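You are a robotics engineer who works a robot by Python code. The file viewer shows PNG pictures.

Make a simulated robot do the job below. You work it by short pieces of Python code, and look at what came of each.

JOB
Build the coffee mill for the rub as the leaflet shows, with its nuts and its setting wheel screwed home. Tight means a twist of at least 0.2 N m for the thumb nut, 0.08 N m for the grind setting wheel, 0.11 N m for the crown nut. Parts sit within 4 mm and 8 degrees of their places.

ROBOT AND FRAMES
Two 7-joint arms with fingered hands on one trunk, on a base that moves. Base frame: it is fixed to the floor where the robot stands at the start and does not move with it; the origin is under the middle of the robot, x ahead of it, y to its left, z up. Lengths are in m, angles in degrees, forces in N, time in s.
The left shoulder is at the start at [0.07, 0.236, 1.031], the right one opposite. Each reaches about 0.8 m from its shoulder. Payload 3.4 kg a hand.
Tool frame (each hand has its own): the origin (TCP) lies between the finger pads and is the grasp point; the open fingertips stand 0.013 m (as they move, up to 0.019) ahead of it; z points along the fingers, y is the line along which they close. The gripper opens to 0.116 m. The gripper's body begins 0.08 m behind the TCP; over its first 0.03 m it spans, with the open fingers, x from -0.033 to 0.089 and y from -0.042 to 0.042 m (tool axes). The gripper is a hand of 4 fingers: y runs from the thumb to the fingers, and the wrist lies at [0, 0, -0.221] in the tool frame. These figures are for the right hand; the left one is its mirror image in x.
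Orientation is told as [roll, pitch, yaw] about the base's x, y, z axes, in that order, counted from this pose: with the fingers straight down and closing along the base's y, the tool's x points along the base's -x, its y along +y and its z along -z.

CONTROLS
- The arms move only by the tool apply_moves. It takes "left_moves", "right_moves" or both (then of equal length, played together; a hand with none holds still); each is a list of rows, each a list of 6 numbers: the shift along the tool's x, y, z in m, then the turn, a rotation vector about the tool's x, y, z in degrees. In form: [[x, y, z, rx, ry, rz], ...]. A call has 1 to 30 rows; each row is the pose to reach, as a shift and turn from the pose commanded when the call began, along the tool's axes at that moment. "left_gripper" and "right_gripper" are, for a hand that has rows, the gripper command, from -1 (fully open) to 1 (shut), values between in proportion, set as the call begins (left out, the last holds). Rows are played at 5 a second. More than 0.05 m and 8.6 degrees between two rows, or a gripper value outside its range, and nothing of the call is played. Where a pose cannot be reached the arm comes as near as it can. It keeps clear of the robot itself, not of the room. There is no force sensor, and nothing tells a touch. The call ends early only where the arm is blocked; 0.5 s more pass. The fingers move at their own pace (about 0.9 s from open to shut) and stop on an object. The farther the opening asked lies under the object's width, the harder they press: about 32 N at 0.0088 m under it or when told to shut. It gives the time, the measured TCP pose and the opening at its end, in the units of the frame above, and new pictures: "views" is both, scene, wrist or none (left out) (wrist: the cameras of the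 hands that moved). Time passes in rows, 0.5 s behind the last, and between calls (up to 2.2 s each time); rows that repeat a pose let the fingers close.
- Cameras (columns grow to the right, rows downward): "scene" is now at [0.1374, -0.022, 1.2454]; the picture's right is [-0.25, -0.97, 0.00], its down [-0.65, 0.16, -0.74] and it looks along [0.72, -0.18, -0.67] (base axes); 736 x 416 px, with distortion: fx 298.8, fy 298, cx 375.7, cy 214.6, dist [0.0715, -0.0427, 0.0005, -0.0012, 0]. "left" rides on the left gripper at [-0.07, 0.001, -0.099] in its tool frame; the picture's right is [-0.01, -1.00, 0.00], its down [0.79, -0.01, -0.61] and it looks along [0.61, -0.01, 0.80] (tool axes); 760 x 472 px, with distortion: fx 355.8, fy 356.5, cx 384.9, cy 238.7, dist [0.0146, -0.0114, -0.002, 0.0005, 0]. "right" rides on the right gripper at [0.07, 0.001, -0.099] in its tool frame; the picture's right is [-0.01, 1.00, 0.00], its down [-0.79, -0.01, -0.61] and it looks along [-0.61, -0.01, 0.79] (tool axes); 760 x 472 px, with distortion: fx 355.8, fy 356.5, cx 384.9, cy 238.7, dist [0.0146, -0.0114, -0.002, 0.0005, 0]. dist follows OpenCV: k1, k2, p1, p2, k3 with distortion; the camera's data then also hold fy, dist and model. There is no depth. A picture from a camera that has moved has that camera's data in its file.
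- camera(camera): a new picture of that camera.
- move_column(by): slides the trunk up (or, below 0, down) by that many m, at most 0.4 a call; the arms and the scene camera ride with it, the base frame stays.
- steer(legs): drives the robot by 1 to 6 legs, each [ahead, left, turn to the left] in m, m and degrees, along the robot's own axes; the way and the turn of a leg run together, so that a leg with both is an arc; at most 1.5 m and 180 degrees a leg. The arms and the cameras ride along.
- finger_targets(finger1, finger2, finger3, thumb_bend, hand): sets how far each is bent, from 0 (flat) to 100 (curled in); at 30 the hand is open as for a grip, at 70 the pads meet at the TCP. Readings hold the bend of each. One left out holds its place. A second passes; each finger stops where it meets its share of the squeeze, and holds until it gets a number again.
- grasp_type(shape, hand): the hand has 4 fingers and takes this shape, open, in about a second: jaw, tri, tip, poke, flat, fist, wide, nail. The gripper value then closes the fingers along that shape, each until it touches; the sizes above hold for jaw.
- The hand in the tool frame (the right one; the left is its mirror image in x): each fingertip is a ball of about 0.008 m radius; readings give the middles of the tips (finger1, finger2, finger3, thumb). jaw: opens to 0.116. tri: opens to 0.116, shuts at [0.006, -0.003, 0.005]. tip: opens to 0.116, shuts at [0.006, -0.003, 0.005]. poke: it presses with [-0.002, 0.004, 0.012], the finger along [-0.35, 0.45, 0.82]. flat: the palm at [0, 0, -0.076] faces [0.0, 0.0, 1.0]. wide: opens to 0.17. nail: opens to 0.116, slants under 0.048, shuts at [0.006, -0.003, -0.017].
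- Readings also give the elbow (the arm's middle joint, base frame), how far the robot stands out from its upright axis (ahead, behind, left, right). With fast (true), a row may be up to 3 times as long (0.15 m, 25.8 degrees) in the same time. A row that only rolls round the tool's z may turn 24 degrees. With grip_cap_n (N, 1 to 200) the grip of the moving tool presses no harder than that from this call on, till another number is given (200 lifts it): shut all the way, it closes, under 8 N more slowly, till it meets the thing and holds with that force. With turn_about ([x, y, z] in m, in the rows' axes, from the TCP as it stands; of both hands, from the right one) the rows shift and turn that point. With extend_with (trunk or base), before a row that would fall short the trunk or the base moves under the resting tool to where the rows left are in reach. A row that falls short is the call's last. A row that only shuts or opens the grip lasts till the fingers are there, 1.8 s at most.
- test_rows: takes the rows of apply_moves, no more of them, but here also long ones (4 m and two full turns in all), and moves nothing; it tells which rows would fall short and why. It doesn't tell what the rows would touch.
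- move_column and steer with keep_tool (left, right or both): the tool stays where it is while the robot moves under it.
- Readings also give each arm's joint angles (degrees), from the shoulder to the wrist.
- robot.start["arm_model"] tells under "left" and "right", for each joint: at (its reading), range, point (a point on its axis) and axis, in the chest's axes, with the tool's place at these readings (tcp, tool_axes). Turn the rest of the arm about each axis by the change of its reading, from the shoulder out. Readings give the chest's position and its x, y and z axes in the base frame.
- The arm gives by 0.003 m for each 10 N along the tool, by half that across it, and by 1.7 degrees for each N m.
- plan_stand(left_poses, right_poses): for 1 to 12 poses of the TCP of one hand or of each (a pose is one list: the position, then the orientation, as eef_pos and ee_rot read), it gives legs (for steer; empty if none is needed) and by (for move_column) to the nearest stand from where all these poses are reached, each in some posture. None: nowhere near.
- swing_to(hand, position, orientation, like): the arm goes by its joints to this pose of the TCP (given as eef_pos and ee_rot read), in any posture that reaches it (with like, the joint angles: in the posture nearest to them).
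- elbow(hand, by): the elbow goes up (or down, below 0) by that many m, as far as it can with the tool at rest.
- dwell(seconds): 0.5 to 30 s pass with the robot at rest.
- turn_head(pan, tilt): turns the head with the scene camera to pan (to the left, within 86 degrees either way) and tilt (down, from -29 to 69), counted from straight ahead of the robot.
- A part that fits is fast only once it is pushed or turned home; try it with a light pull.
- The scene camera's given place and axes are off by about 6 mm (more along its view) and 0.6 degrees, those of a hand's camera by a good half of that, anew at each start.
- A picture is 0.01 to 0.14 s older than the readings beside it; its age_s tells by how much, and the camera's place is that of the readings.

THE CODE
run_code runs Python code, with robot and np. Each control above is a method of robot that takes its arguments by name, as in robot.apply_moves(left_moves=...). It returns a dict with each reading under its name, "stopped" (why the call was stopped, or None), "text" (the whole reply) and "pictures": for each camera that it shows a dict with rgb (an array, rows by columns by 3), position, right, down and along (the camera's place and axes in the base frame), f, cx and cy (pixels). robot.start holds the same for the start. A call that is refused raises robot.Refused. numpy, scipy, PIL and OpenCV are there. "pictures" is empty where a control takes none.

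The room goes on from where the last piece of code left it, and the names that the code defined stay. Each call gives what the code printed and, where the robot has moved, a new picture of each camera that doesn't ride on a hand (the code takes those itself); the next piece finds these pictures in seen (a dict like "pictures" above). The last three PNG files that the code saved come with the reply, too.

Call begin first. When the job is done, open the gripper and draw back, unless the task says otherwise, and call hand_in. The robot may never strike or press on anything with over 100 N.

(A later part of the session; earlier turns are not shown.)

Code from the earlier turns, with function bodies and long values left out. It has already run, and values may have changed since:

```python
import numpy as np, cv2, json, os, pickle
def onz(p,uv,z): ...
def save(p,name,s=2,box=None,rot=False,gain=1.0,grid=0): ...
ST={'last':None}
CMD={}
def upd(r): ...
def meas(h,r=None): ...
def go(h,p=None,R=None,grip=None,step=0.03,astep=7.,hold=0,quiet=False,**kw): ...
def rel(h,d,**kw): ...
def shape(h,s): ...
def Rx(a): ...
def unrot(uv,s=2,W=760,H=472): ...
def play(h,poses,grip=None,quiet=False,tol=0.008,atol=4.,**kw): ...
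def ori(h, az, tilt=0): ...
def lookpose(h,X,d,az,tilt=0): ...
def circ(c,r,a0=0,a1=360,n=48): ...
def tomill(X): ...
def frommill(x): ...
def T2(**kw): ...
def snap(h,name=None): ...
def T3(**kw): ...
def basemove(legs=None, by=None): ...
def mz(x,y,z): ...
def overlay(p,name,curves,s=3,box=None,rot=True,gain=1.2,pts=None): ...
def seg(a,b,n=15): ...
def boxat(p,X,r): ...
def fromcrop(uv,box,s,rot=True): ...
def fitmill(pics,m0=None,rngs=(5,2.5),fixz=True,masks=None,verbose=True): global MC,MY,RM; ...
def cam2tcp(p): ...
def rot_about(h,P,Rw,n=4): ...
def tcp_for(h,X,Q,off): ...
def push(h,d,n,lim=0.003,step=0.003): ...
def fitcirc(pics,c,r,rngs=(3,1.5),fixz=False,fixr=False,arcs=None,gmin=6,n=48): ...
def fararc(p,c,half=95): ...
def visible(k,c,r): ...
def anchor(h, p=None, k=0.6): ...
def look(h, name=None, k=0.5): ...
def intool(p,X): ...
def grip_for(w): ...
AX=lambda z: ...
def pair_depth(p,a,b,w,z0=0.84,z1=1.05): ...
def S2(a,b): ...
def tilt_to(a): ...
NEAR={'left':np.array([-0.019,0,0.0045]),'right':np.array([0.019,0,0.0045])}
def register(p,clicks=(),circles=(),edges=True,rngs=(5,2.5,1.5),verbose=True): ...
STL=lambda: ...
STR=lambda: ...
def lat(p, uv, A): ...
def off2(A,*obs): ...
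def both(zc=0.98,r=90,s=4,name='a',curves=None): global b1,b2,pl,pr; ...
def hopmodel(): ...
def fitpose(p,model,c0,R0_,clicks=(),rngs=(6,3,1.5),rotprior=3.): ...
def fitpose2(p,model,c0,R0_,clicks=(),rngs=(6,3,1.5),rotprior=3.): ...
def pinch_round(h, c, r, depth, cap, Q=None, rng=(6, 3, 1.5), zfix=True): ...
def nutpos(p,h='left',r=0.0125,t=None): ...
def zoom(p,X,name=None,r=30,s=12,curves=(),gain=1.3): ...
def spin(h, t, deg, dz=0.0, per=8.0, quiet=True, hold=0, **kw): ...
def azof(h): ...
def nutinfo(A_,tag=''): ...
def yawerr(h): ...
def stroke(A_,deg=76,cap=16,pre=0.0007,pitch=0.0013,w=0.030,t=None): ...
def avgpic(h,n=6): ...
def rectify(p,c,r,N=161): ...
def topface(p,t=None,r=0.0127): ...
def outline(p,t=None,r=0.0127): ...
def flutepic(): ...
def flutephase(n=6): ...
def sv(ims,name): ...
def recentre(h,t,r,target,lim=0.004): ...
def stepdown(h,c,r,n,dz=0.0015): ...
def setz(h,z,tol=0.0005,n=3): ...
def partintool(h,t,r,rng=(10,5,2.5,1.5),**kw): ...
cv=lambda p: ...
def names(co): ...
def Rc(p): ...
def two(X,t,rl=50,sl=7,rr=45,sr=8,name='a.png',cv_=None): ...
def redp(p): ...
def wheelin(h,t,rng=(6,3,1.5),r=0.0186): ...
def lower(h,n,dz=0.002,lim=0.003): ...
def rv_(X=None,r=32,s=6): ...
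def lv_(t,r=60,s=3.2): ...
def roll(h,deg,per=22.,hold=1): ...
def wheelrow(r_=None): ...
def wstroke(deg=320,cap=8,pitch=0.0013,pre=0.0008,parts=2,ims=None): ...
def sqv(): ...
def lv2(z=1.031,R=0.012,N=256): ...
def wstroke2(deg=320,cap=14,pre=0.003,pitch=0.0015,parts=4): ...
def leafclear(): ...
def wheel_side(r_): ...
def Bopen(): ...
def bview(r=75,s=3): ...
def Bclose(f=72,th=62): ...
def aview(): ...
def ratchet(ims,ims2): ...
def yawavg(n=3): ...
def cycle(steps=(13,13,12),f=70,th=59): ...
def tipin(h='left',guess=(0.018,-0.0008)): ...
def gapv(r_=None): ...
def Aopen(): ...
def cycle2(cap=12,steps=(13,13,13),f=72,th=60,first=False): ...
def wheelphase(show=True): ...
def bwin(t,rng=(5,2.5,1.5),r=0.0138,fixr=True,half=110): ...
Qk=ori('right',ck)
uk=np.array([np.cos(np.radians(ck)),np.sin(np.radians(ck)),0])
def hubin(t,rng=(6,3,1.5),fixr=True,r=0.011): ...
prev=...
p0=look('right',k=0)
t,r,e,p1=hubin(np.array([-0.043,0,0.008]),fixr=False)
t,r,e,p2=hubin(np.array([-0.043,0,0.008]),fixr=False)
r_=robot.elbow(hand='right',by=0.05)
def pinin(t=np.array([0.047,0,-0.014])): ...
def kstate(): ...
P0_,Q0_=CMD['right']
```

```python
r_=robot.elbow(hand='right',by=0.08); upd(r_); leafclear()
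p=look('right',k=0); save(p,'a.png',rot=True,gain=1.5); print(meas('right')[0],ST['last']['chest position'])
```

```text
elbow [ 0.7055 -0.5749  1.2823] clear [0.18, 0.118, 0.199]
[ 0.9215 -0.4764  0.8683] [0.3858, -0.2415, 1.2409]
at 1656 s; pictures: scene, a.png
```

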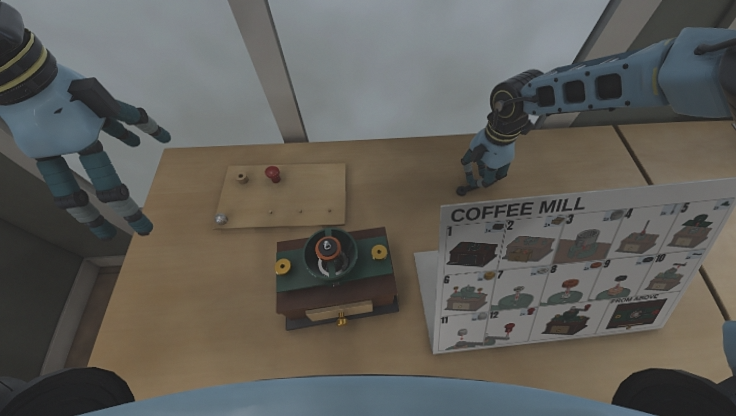

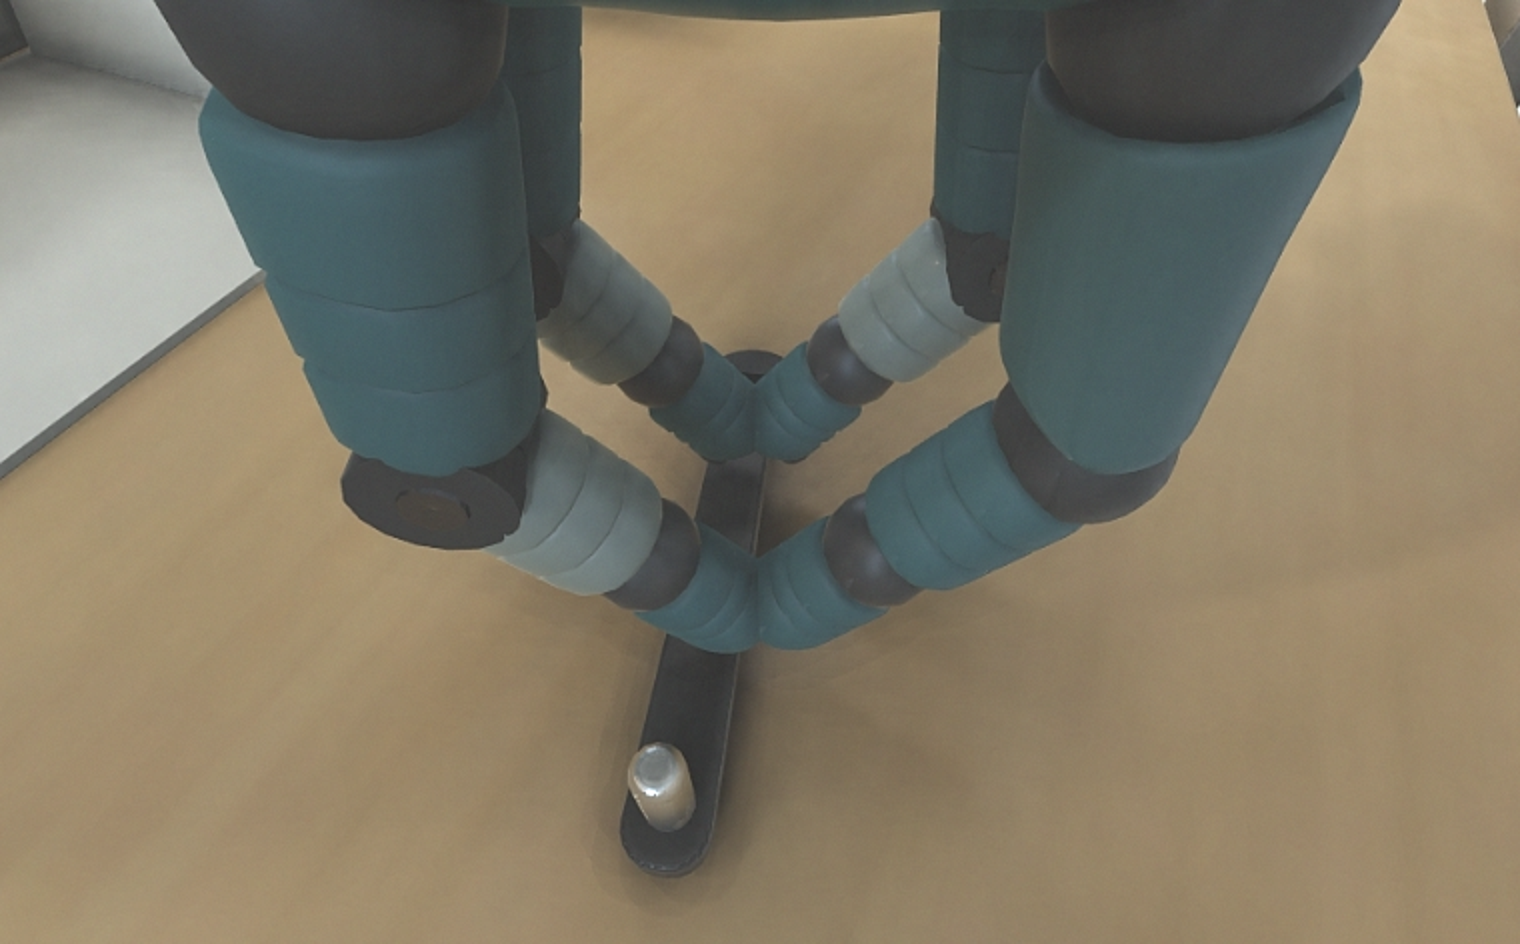

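```python
rel('right',[0,0,0.04],step=0.015,quiet=True); rel('right',[0,0,0.06],step=0.02,quiet=True); leafclear()
for s_ in ('flat','tip'):
    shape('right',s_)
    for g_ in (-1,0,0.5,0.8):
        go('right',grip=g_,hold=3,quiet=True); L=ST['last']; print(' ',s_,g_,L['right_shape'],L['right_grip_width'],L['right_fingertips'])
    if s_=='flat': p=look('right',k=0); save(p,'a.png',rot=True,gain=1.5)
leafclear()
```

```text
elbow [ 0.6791 -0.6313  1.2941] clear [0.199, 0.154, 0.201]
right flat 0.0001 [53.0, 65.0, 65.0, 0.0] [[0.0191, 0.0268, 0.0151], [-0.0193, 0.0109, 0.0127], [-0.019, -0.0106, 0.0126], [0.0193, 0.0165, 0.0043]]
  flat -1 flat 0.0001 [[0.0191, 0.0268, 0.0151], [-0.0192, 0.0109, 0.014], [-0.019, -0.0106, 0.0126], [0.0193, 0.0165, 0.0043]]
  flat 0 flat 0.0001 [[0.0191, 0.0268, 0.0151], [-0.0188, 0.011, 0.0138], [-0.019, -0.0106, 0.0126], [0.0193, 0.0165, 0.0043]]
  flat 0.5 flat 0.0001 [[0.0191, 0.0268, 0.0151], [-0.0188, 0.011, 0.0138], [-0.019, -0.0106, 0.0126], [0.0193, 0.0165, 0.0043]]
  flat 0.8 flat 0.0001 [[0.0191, 0.0268, 0.0151], [-0.0188, 0.011, 0.0138], [-0.019, -0.0106, 0.0126], [0.0193, 0.0165, 0.0043]]
right tip 0.1158 [31.0, 31.0, 31.0, 29.0] [[0.019, 0.0637, 0.0064], [-0.019, 0.0638, 0.0062], [-0.0191, -0.0632, 0.0058], [0.0194, -0.0608, 0.007]]
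  tip -1 tip 0.115 [[0.0188, 0.0664, 0.005], [-0.0187, 0.0654, 0.005], [-0.0184, -0.0659, 0.0052], [0.0177, -0.0663, 0.0038]]
  tip 0 tip 0.0572 [[0.019, 0.0368, 0.0044], [-0.0191, 0.0371, 0.005], [-0.0195, -0.0368, 0.0051], [0.0192, -0.0367, 0.0042]]
  tip 0.5 tip 0.0287 [[0.0182, 0.0212, 0.0031], [-0.0186, 0.0229, 0.0055], [-0.02, -0.0225, 0.0048], [0.019, -0.0219, 0.0041]]
  tip 0.8 tip 0.011 [[0.0189, 0.0129, 0.0036], [-0.0187, 0.0131, 0.0046], [-0.0188, -0.0142, 0.0046], [0.0184, -0.0133, 0.0047]]
elbow [ 0.6791 -0.6313  1.2941] clear [0.199, 0.154, 0.201]
at 1685 s; pictures: scene, a.png
```

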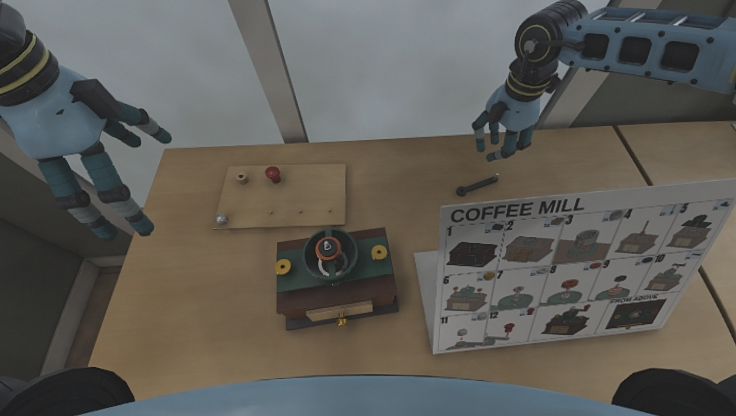

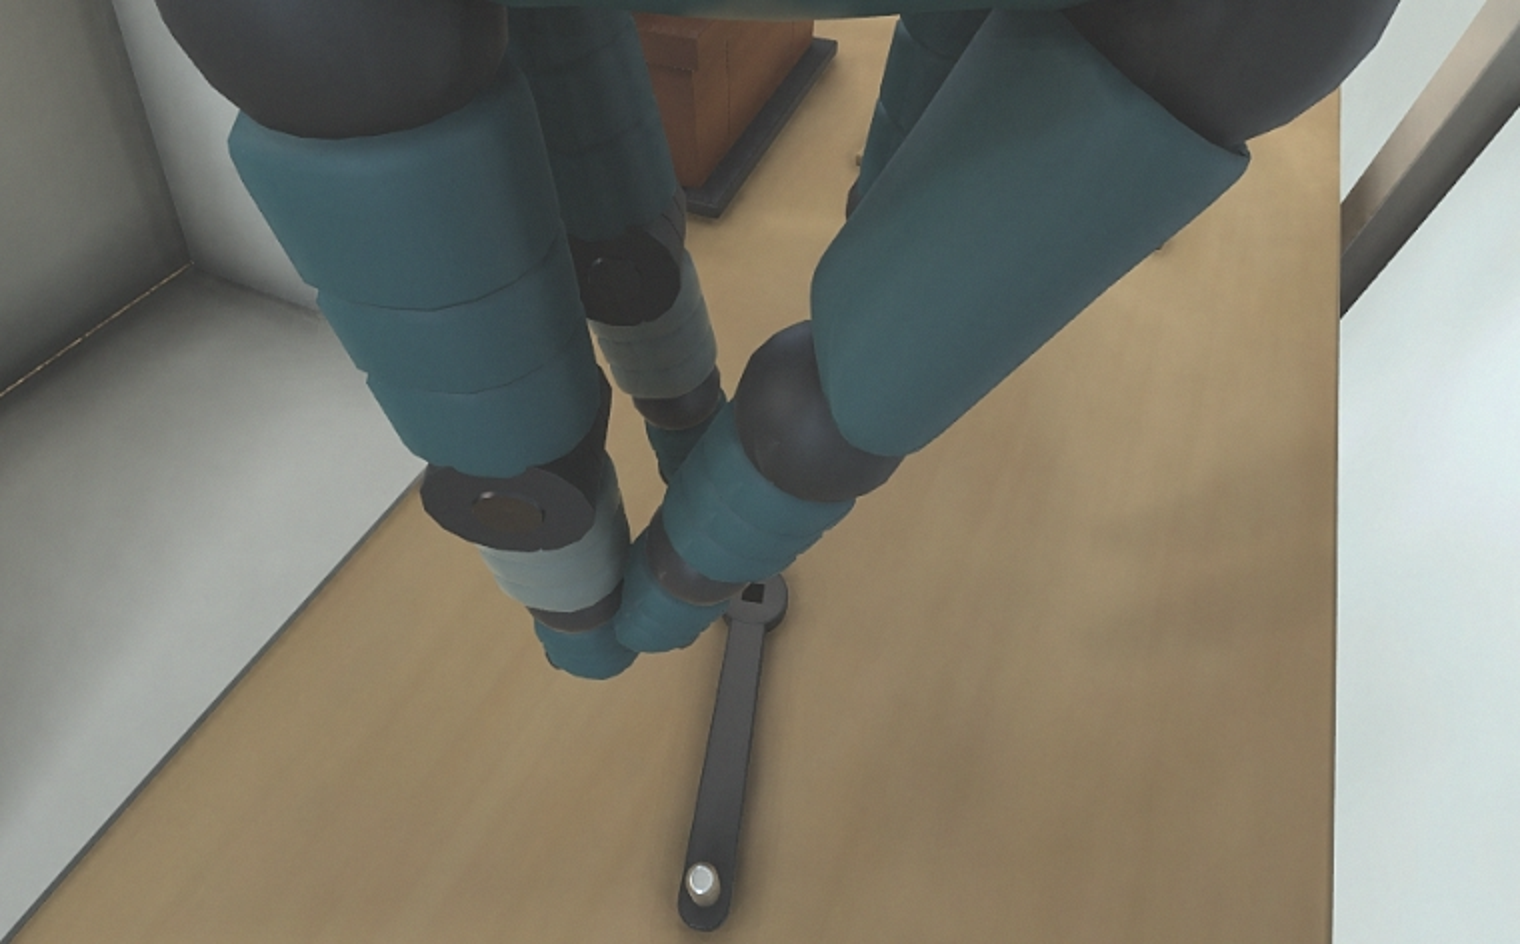

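```python
shape('right','jaw')
go('right',CMD['right'][0]-0.028*uk+[0,0,-0.05],grip=grip_for(0.03),step=0.02,hold=2); 
r_=robot.elbow(hand='right',by=0.06); upd(r_); leafclear()
p=look('right',k=0); save(p,'a.png',rot=True,gain=1.5); print(meas('right')[0]-CMD['right'][0])
```

```text
right jaw 0.1139 [32.0, 32.0, 32.0, 31.0] [[0.0201, 0.064, 0.0051], [-0.0195, 0.0629, 0.0051], [-0.0186, -0.0632, 0.0048], [0.0187, -0.065, 0.0053]]
t=1687.3 right pos=[ 0.9363 -0.5009  0.9178] rot=[0.1, 0.1, 121.4] err_mm=[-0.2 -0.4  0.3] erot=[-0.1  0.   0.2] w=0.0322 bend=[58.0, 58.0, 58.0, 59.0] J=[99.5, 37.9, -124.2, 76.1, -74.8, 64.7, 1.4] stop=None
elbow [ 0.694  -0.5999  1.2988] clear [0.199, 0.142, 0.211]
[-0.0001  0.0001  0.0005]
at 1688 s; pictures: scene, a.png
```

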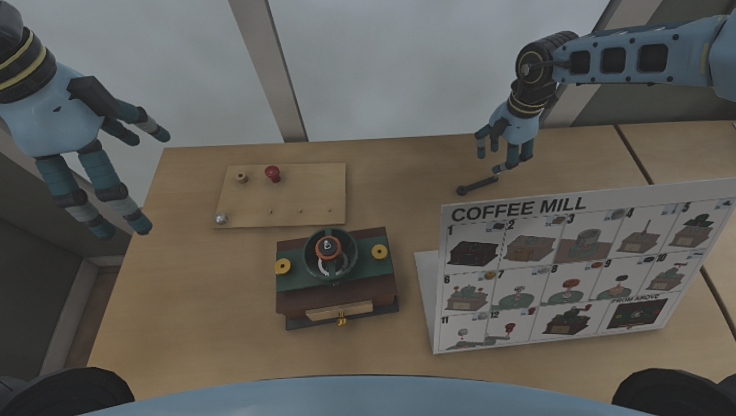

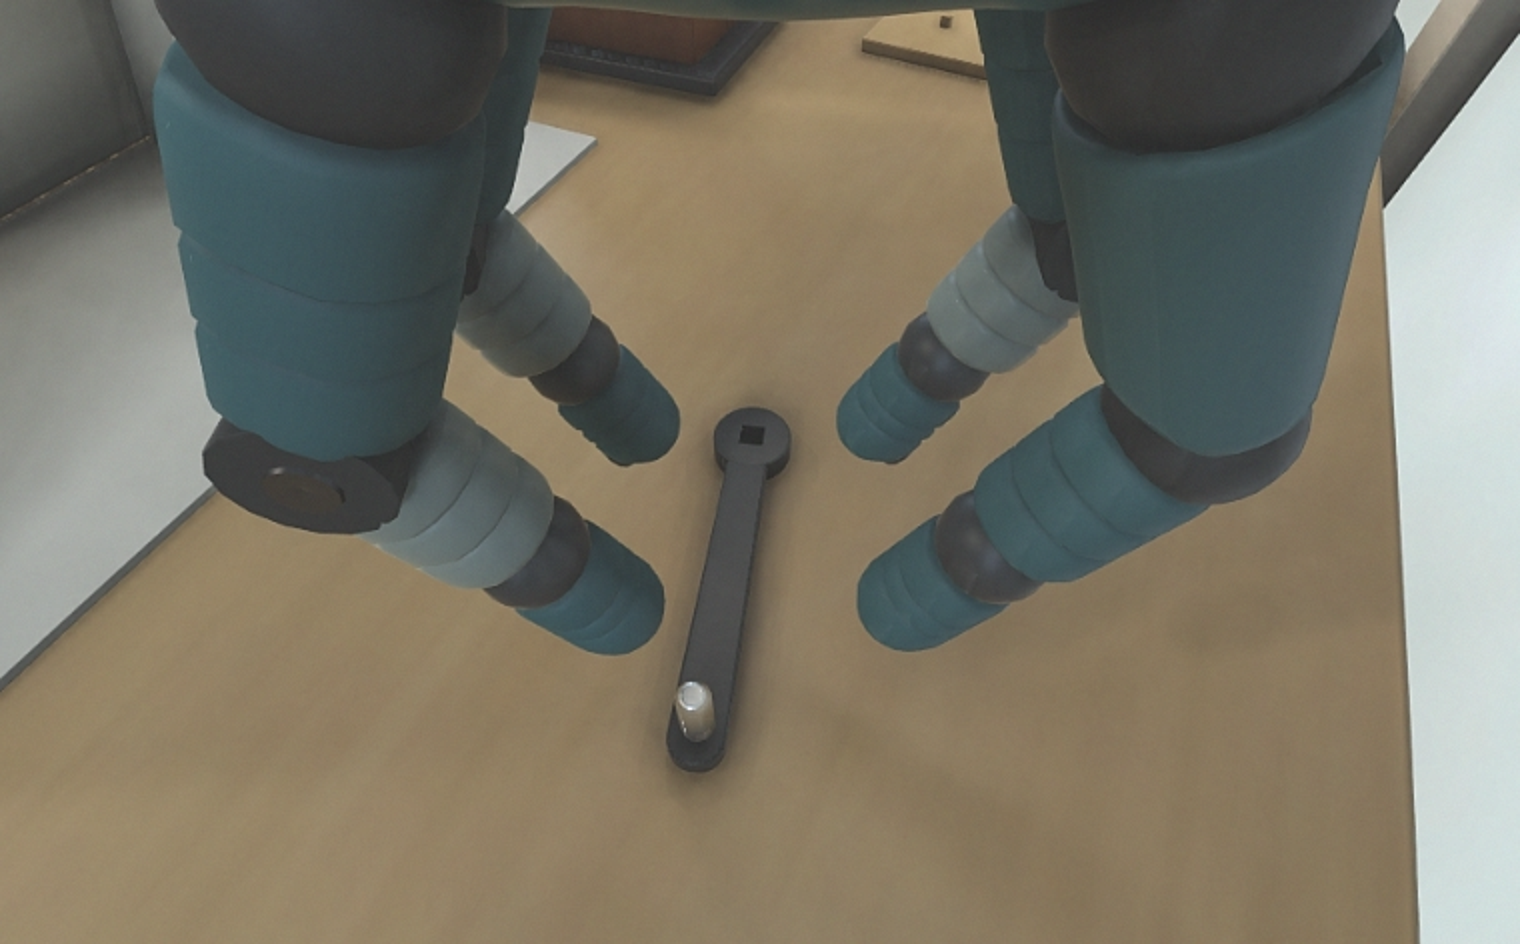

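```python
Hh=onz(p,unrot([752,435]),0.8482); Pp=onz(p,unrot([698,726]),0.8482); Pt=onz(p,unrot([692,695]),0.870); print(Hh,Pp,Pt,np.linalg.norm(Hh-Pp))
ck=np.degrees(np.arctan2(*(Hh-Pp)[1::-1])); print(ck)
Qk=ori('right',ck); uk=np.array([np.cos(np.radians(ck)),np.sin(np.radians(ck)),0])
G_=np.r_[Pp[:2],0.8575]+0.019*uk
go('right',G_+[0,0,0.04],Qk,grip=grip_for(0.022),step=0.015,hold=1,quiet=True)
go('right',G_+[0,0,0.002],Qk,step=0.01,hold=2); leafclear()
p=look('right',k=0); save(p,'a.png',rot=True,gain=1.5)
sv([zoom(p,p['T']+p['TQ']@NEAR['right'],r=70,s=6,gain=1.8,curves=[circ(p['T']+p['TQ']@np.array([0.019,0,0.0105]),0.004)[0]])[0]],'b.png')
```

```text
[ 0.9008 -0.4432  0.8482] [ 0.9344 -0.5228  0.8482] [ 0.9347 -0.5232  0.87  ] 0.08643741266408525
112.90806648205673
t=1690.9 right pos=[ 0.929  -0.5061  0.8602] rot=[0.2, 0.1, 113.2] err_mm=[ 2.  -0.8  0.7] erot=[-0.2  0.1  0.3] w=0.0206 bend=[63.0, 63.0, 62.0, 63.0] J=[96.6, 33.8, -132.8, 72.9, -70.5, 55.2, 7.7] stop=None
elbow [ 0.6931 -0.6148  1.2464] clear [0.149, 0.094, 0.205]
at 1691 s; pictures: scene, a.png, b.png
```

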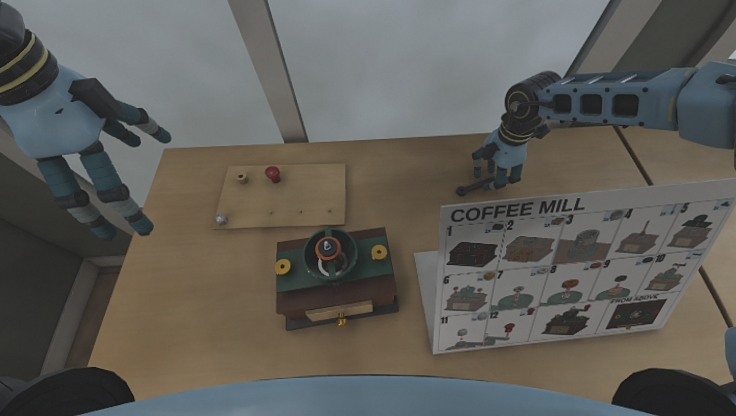

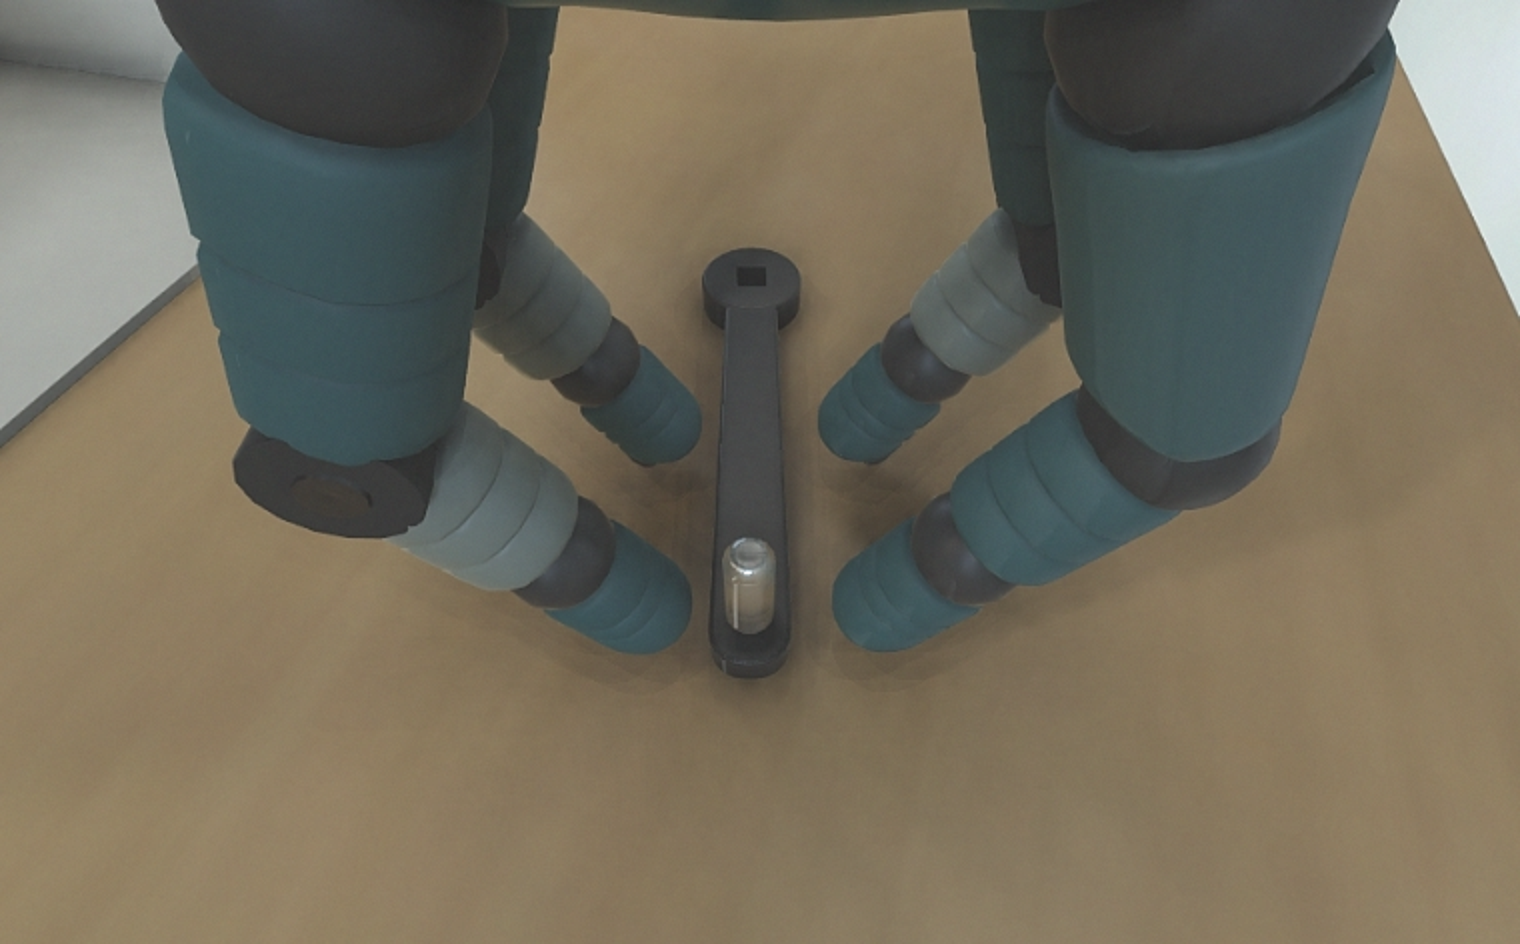

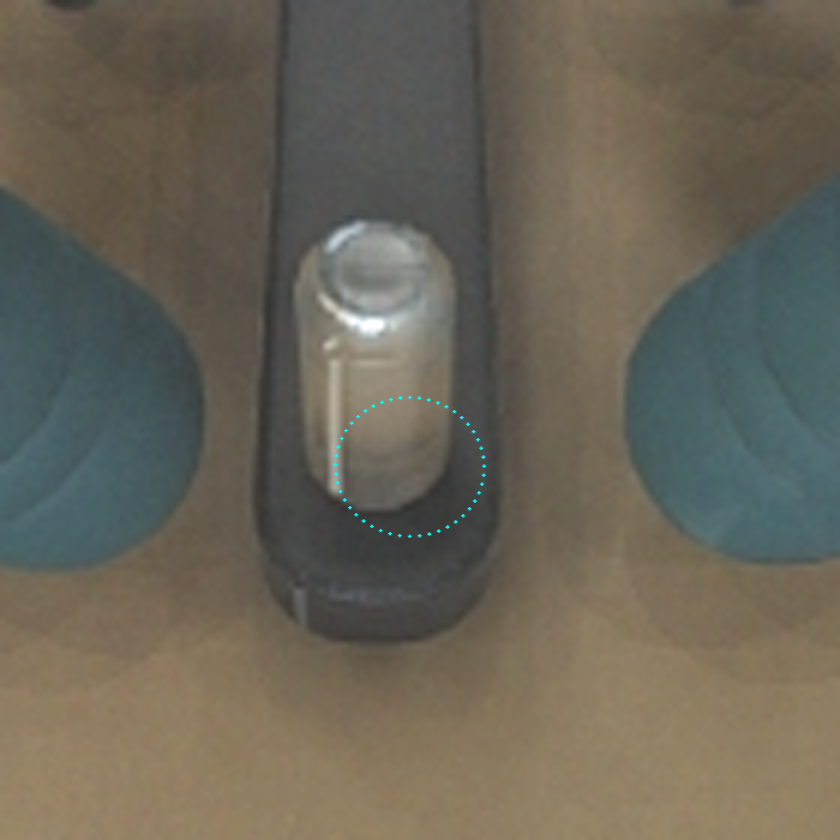

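```python
r_=robot.elbow(hand='right',by=0.08); upd(r_); leafclear()
rel('right',Qk@np.array([-0.002,0.002,0])+[0,0,-0.0025],hold=2,quiet=True); print(meas('right')[0])
p0=look('right',k=0)
cvk=lambda p,z:[circ(p['T']+p['TQ']@np.array([0.019,0,z]),0.004)[0]]
sv([zoom(p0,p0['T']+p0['TQ']@NEAR['right'],r=70,s=6,gain=1.8,curves=cvk(p0,meas('right')[0][2]-0.8482))[0]],'b.png')
```

```text
elbow [ 0.7018 -0.6013  1.2667] clear [0.166, 0.107, 0.204]
[ 0.9259 -0.5035  0.8582]
at 1692 s; pictures: scene, b.png
```

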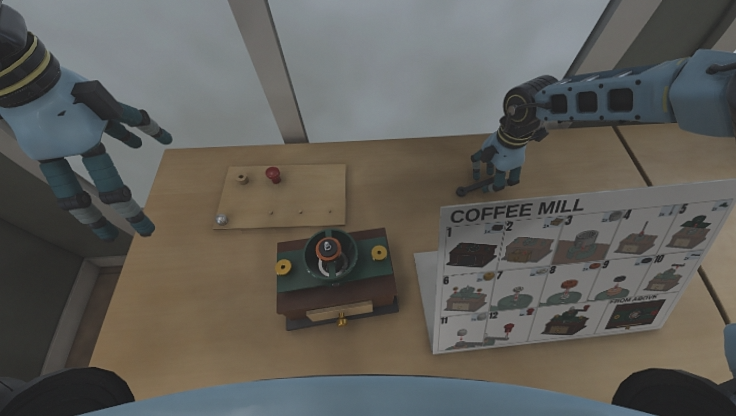

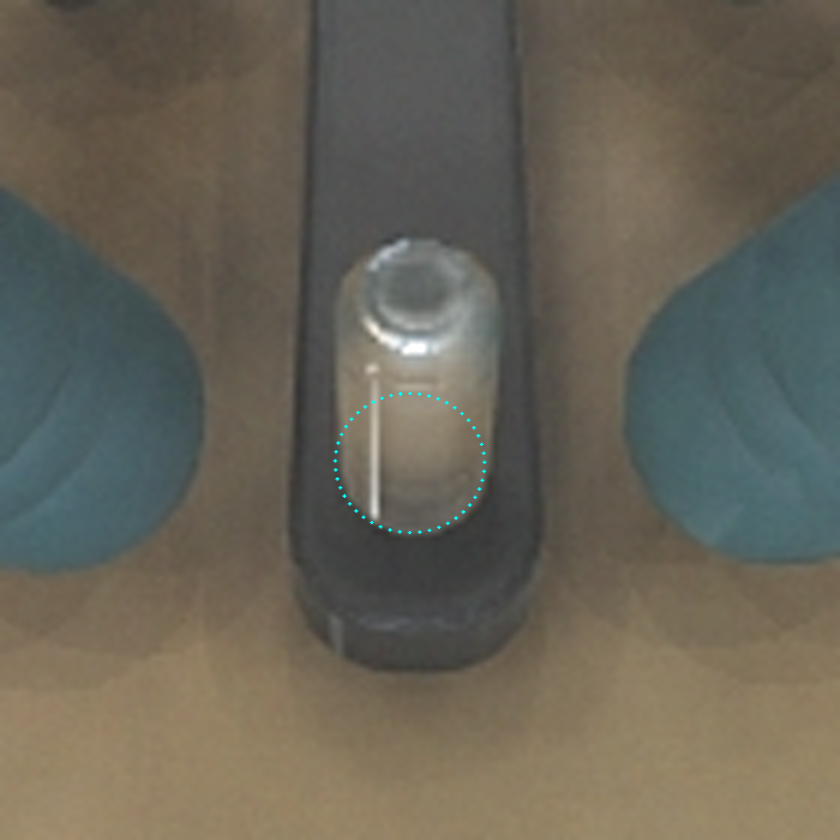

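```python
print(STR()); print(leafclear())
import inspect
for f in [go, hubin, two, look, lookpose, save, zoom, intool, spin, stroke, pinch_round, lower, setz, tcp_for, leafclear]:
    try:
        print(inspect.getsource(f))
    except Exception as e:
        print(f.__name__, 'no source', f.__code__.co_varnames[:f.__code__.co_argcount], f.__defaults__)
p=look('right'); save(p,'r.png')
```

```text
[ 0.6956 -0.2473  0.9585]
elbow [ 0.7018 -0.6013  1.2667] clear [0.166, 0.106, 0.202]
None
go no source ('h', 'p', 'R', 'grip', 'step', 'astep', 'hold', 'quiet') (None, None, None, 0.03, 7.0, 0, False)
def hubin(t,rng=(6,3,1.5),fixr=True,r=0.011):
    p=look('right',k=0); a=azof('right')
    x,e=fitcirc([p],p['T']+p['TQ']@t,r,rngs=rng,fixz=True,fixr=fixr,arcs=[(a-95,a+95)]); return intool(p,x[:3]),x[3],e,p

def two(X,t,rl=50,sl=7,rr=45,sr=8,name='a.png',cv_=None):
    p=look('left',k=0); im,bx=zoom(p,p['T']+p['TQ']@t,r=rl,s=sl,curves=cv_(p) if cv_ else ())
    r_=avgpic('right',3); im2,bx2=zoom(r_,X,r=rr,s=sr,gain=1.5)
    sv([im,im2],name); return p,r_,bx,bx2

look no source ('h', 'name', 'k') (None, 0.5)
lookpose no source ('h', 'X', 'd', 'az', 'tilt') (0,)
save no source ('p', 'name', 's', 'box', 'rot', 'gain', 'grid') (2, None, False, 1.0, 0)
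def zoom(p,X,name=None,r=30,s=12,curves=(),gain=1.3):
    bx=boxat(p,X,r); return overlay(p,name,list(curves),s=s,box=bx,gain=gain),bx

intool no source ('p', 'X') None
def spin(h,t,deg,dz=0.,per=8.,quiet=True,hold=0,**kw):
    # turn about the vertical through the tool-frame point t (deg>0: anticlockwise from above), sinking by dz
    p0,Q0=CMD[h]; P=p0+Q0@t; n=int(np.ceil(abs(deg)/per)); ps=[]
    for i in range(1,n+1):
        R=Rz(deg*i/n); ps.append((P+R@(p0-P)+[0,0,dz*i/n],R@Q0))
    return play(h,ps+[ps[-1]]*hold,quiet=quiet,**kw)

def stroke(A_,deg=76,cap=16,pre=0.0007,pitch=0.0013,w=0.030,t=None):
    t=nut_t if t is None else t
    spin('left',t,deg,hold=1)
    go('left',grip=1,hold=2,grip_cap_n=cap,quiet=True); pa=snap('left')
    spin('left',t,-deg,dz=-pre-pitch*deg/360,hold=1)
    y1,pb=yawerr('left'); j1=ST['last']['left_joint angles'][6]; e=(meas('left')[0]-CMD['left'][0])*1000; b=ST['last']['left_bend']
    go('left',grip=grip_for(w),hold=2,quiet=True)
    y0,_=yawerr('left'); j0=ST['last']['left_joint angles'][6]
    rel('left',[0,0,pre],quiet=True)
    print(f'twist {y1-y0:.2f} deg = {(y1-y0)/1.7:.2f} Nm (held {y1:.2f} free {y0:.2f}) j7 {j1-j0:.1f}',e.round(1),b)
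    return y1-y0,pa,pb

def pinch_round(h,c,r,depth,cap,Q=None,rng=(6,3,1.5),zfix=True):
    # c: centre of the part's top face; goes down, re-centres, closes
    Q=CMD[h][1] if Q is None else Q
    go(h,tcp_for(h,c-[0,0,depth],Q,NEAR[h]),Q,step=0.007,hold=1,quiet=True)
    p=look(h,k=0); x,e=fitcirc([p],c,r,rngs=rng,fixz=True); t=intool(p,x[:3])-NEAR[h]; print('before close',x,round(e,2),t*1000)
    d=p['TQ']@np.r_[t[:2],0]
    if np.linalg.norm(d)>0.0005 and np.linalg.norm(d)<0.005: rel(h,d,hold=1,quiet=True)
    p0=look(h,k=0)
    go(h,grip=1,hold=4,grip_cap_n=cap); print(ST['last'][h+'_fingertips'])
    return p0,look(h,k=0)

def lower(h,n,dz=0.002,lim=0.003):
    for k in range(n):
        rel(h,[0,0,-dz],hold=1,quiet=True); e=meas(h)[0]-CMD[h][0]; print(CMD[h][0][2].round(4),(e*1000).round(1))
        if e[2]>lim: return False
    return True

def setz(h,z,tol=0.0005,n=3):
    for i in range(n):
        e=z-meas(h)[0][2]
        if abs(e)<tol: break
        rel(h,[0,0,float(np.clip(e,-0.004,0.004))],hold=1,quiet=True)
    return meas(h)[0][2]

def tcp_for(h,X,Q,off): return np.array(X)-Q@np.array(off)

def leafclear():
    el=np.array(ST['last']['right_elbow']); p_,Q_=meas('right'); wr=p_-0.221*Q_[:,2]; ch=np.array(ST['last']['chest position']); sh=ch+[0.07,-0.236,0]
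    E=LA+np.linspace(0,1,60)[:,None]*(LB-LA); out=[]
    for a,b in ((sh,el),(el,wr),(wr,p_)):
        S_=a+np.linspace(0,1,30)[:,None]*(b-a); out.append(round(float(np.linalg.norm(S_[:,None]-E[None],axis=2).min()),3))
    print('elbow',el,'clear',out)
at 1692 s; pictures: r.png
```

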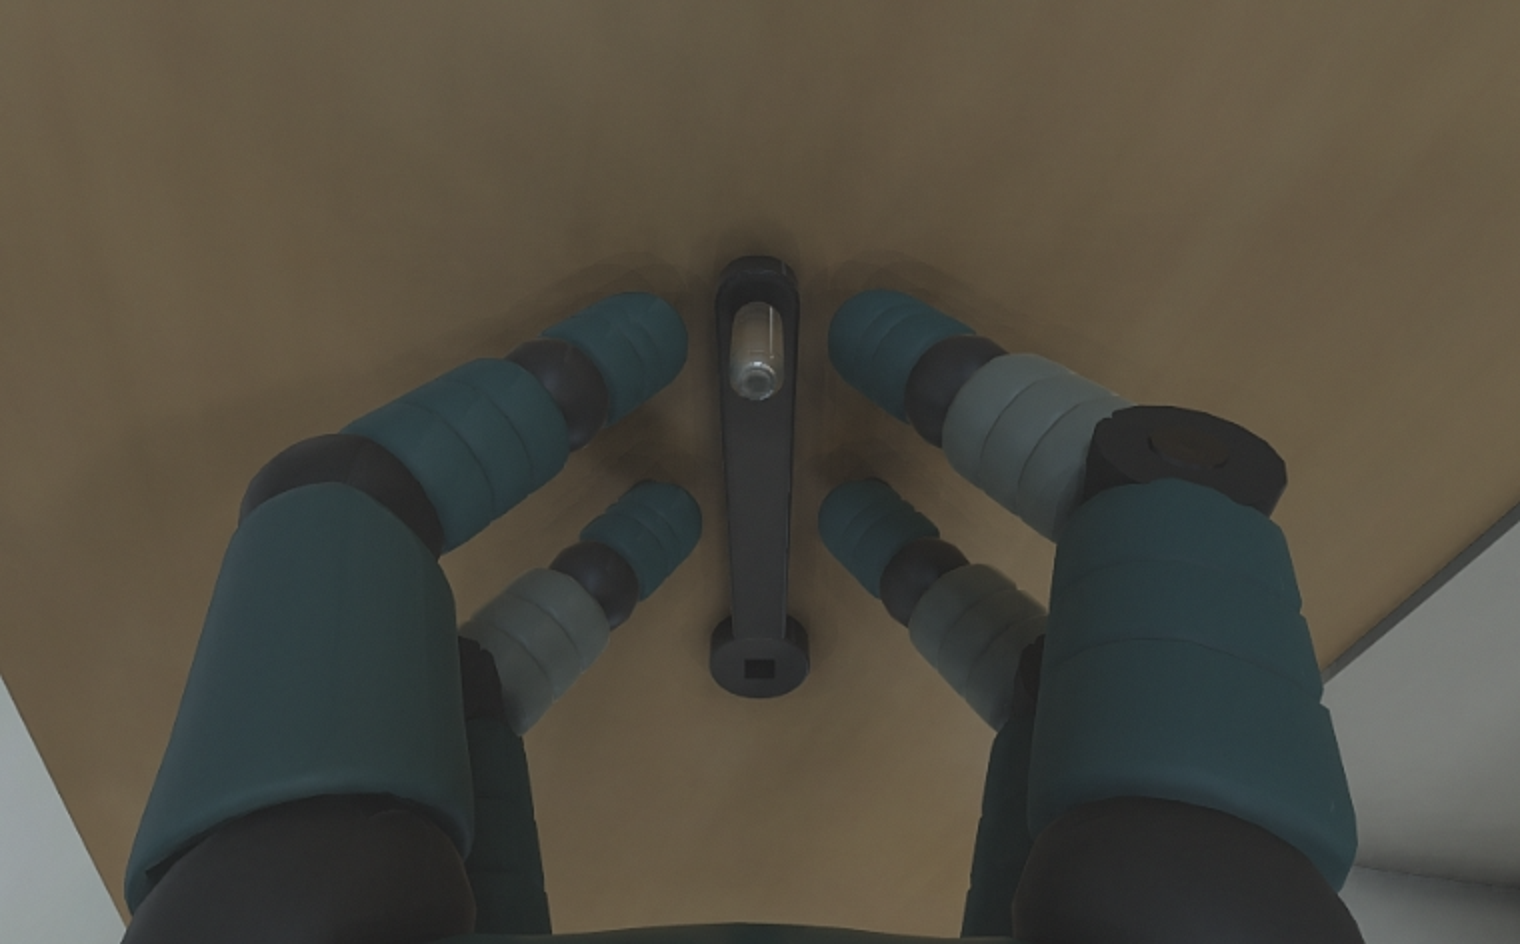

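```python
t0=np.array([-0.0675,0,0.010])
a=hubin(t0,fixr=False); print(a[:3])
go('right',grip=1,hold=4,grip_cap_n=200)
print(ST['last']['right_fingertips'], ST['last']['right_bend'])
a=hubin(t0,fixr=False); print(a[:3]); save(a[3],'r.png')
```

```text
(array([-0.0672, -0.0011,  0.01  ]), np.float64(0.011616738123547514), np.float64(0.10006136088737529))
t=1694.7 right pos=[ 0.925  -0.5046  0.8585] rot=[0.2, 0.1, 113.3] err_mm=[ 0.3 -0.3  1. ] erot=[-0.2  0.1  0.4] w=0.0015 bend=[69.0, 71.0, 71.0, 70.0] J=[100.4, 30.1, -141.6, 73.4, -62.5, 50.3, 5.9] stop=None
[[0.0184, 0.0104, 0.0051], [-0.0195, 0.0062, 0.0043], [-0.019, -0.0069, 0.0028], [0.0191, -0.0075, 0.0044]] [69.0, 71.0, 71.0, 70.0]
(array([-0.0655, -0.0015,  0.01  ]), np.float64(0.01147566762827787), np.float64(0.09541015486546443))
at 1695 s; pictures: scene, r.png
```

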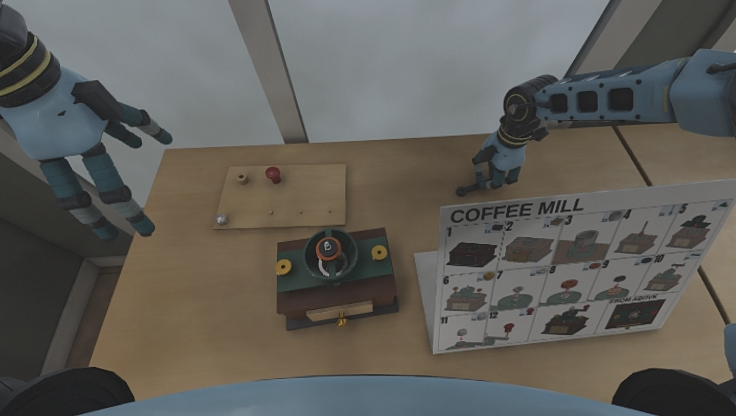

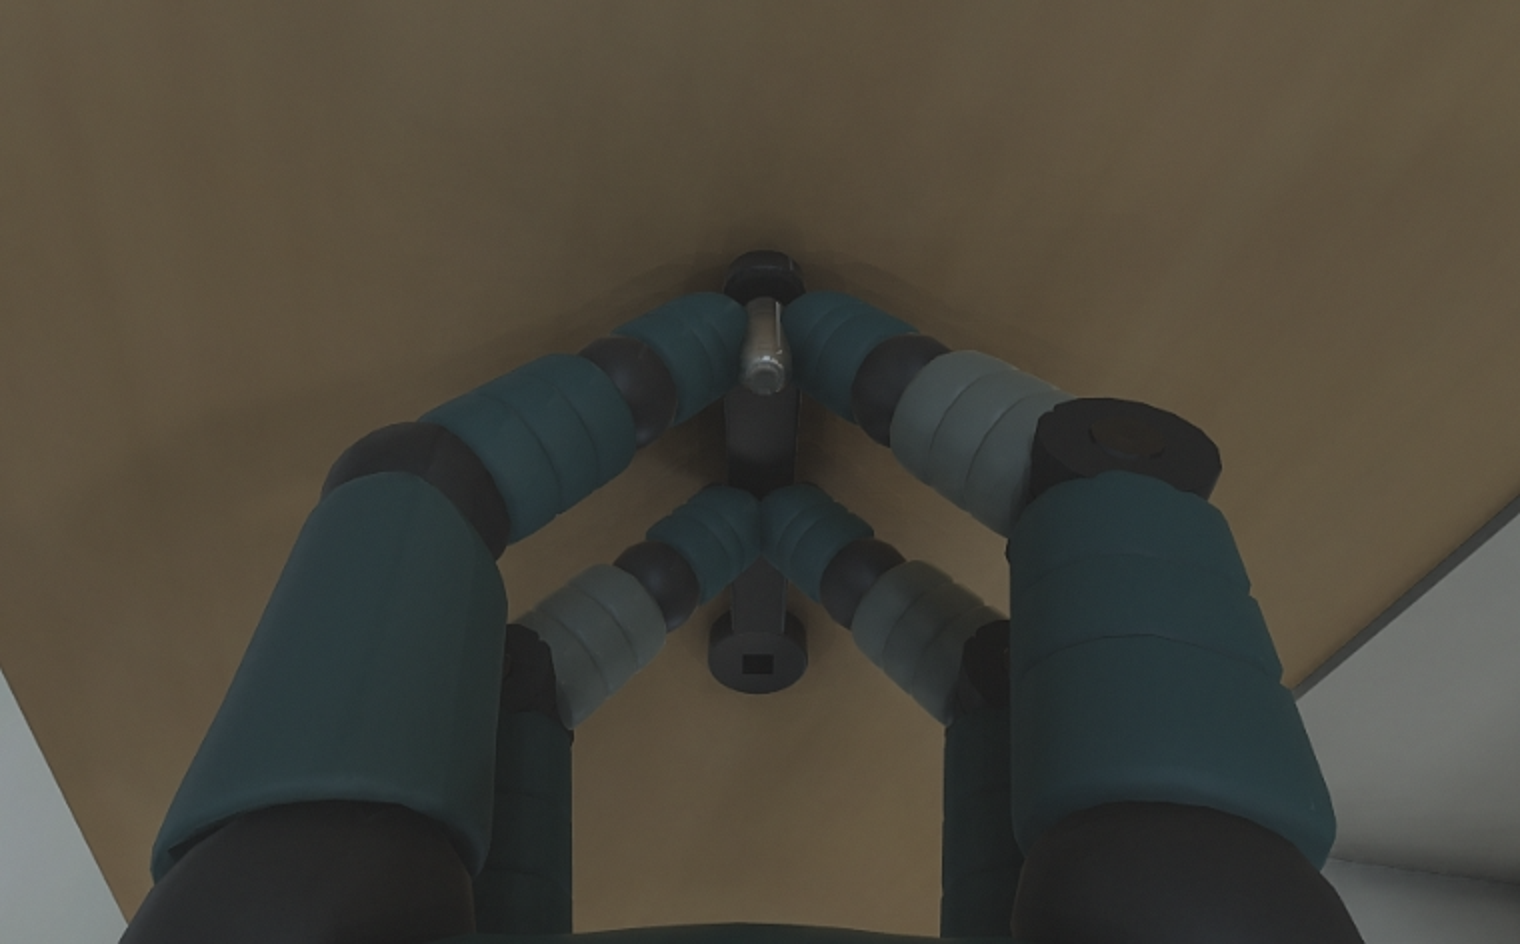

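```python
rel('right',[0,0,0.004],hold=1)
rel('right',[0,0,0.004],hold=1)
print(ST['last']['right_fingertips'], ST['last']['right_bend'])
a=hubin(np.array([-0.0655,-0.0015,0.012]),fixr=False); print(a[:3]); save(a[3],'r.png')
```

```text
t=1695.7 right pos=[ 0.9253 -0.5045  0.8604] rot=[0.1, 0.2, 113.3] err_mm=[ 0.6 -0.2 -1.1] erot=[-0.2  0.   0.4] w=0.0015 bend=[69.0, 71.0, 71.0, 71.0] J=[99.7, 31.3, -139.3, 73.8, -65.2, 51.6, 6.9] stop=None
t=1696.8 right pos=[ 0.9241 -0.504   0.865 ] rot=[0.1, 0.2, 113.3] err_mm=[-0.6  0.3 -0.5] erot=[-0.2  0.   0.4] w=0.0015 bend=[69.0, 71.0, 71.0, 72.0] J=[100.7, 32.4, -138.4, 75.1, -66.2, 52.8, 7.5] stop=None
[[0.0193, 0.0085, 0.0036], [-0.0195, 0.0062, 0.0043], [-0.0195, -0.0052, 0.0041], [0.0182, -0.006, 0.0035]] [69.0, 71.0, 71.0, 72.0]
(array([-0.0672, -0.0003,  0.012 ]), np.float64(0.011663256379319274), np.float64(0.11717696509062452))
at 1697 s; pictures: scene, r.png
```

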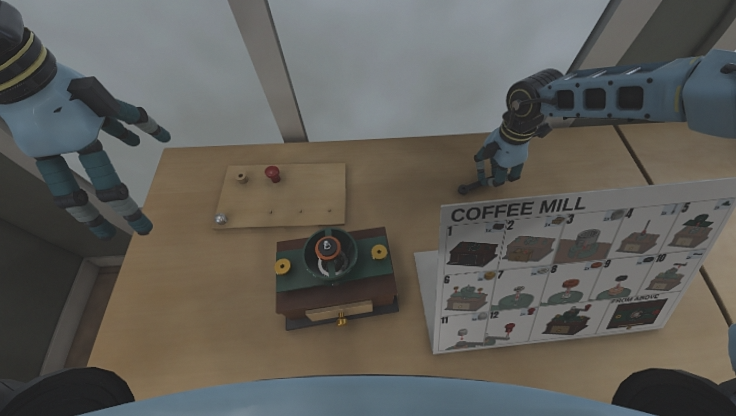

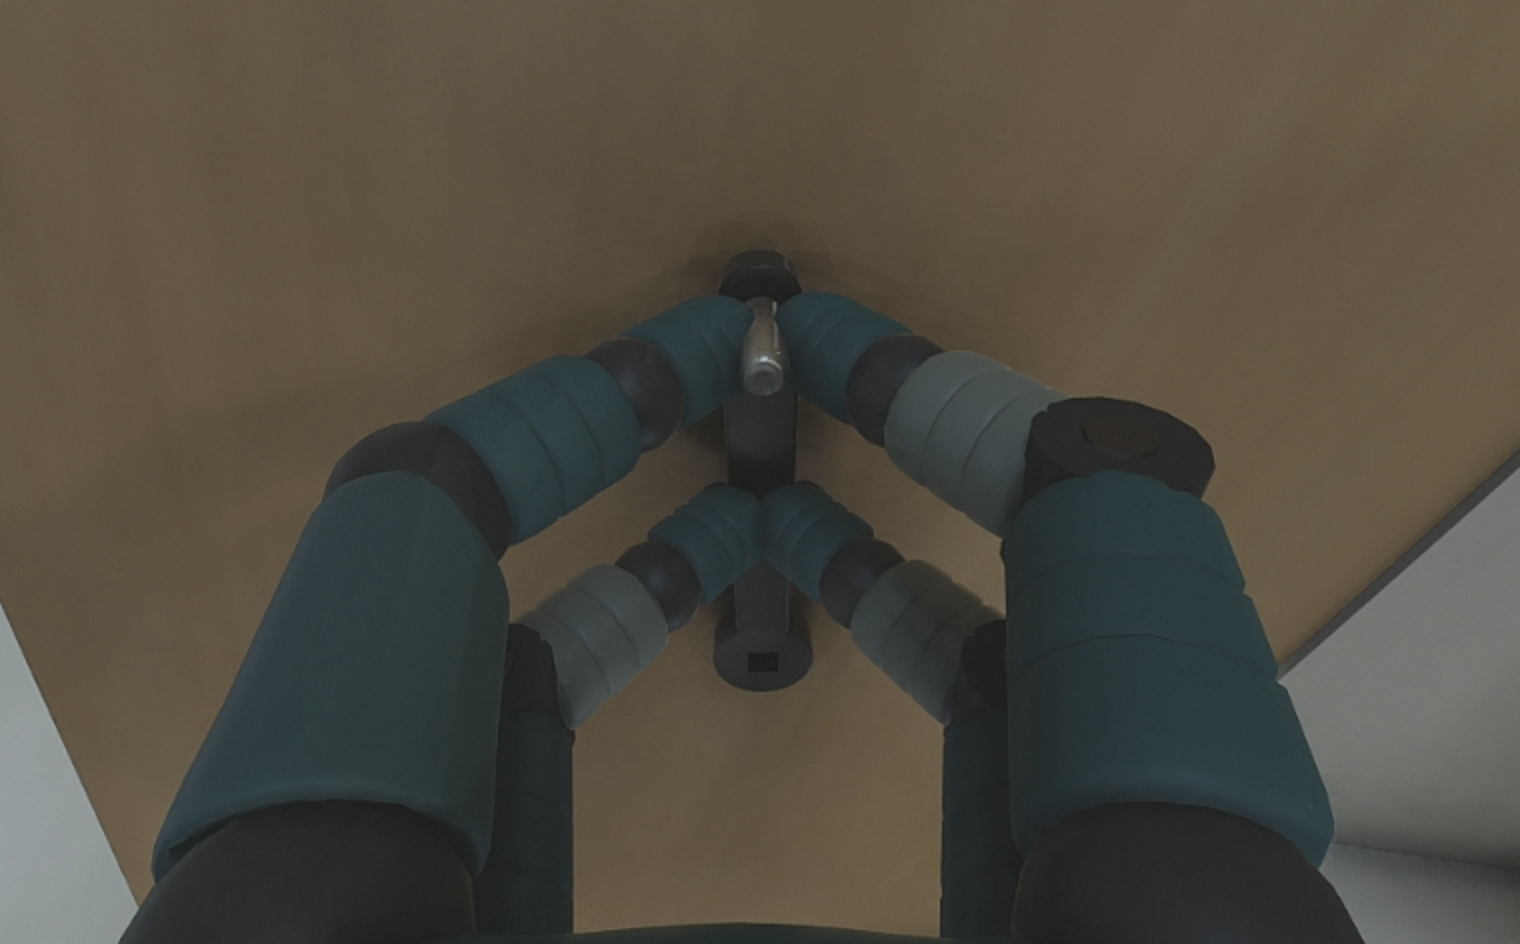

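```python
def hubpx(p,t=np.array([-0.0672,-0.0003,0.012])):
    a=azof('right')
    x,e=fitcirc([p],p['T']+p['TQ']@t,0.0116,rngs=(6,3,1.5),fixz=True,fixr=True,arcs=[(a-95,a+95)]); return intool(p,x[:3]).round(5),round(e,2)
p=look('right',k=0); print(hubpx(p))
for i in range(3):
    upd(robot.dwell(seconds=3)); p=look('right',k=0); print(hubpx(p),ST['last']['right_fingertips'],meas('right')[0])
im,bx=zoom(p,p['T']+p['TQ']@np.array([-0.01,0,0.01]),r=140,s=4); sv([im],'a.png')
```

```text
(array([-0.0673, -0.0004,  0.012 ]), np.float64(0.11))
(array([-0.0673, -0.0003,  0.012 ]), np.float64(0.1)) [[0.0193, 0.0085, 0.0036], [-0.0195, 0.0062, 0.0043], [-0.0195, -0.0052, 0.0041], [0.0182, -0.006, 0.0035]] [ 0.9242 -0.5039  0.8652]
(array([-0.0682, -0.0004,  0.012 ]), np.float64(0.08)) [[0.0193, 0.0085, 0.0036], [-0.0195, 0.0062, 0.0043], [-0.0195, -0.0052, 0.0041], [0.0191, -0.0064, 0.0042]] [ 0.9242 -0.5039  0.8652]
(array([-0.0683, -0.0004,  0.012 ]), np.float64(0.07)) [[0.0193, 0.0085, 0.0036], [-0.0195, 0.0062, 0.0043], [-0.0195, -0.0052, 0.0041], [0.0191, -0.0064, 0.0042]] [ 0.9242 -0.5039  0.8652]
at 1706 s; pictures: scene, a.png
```

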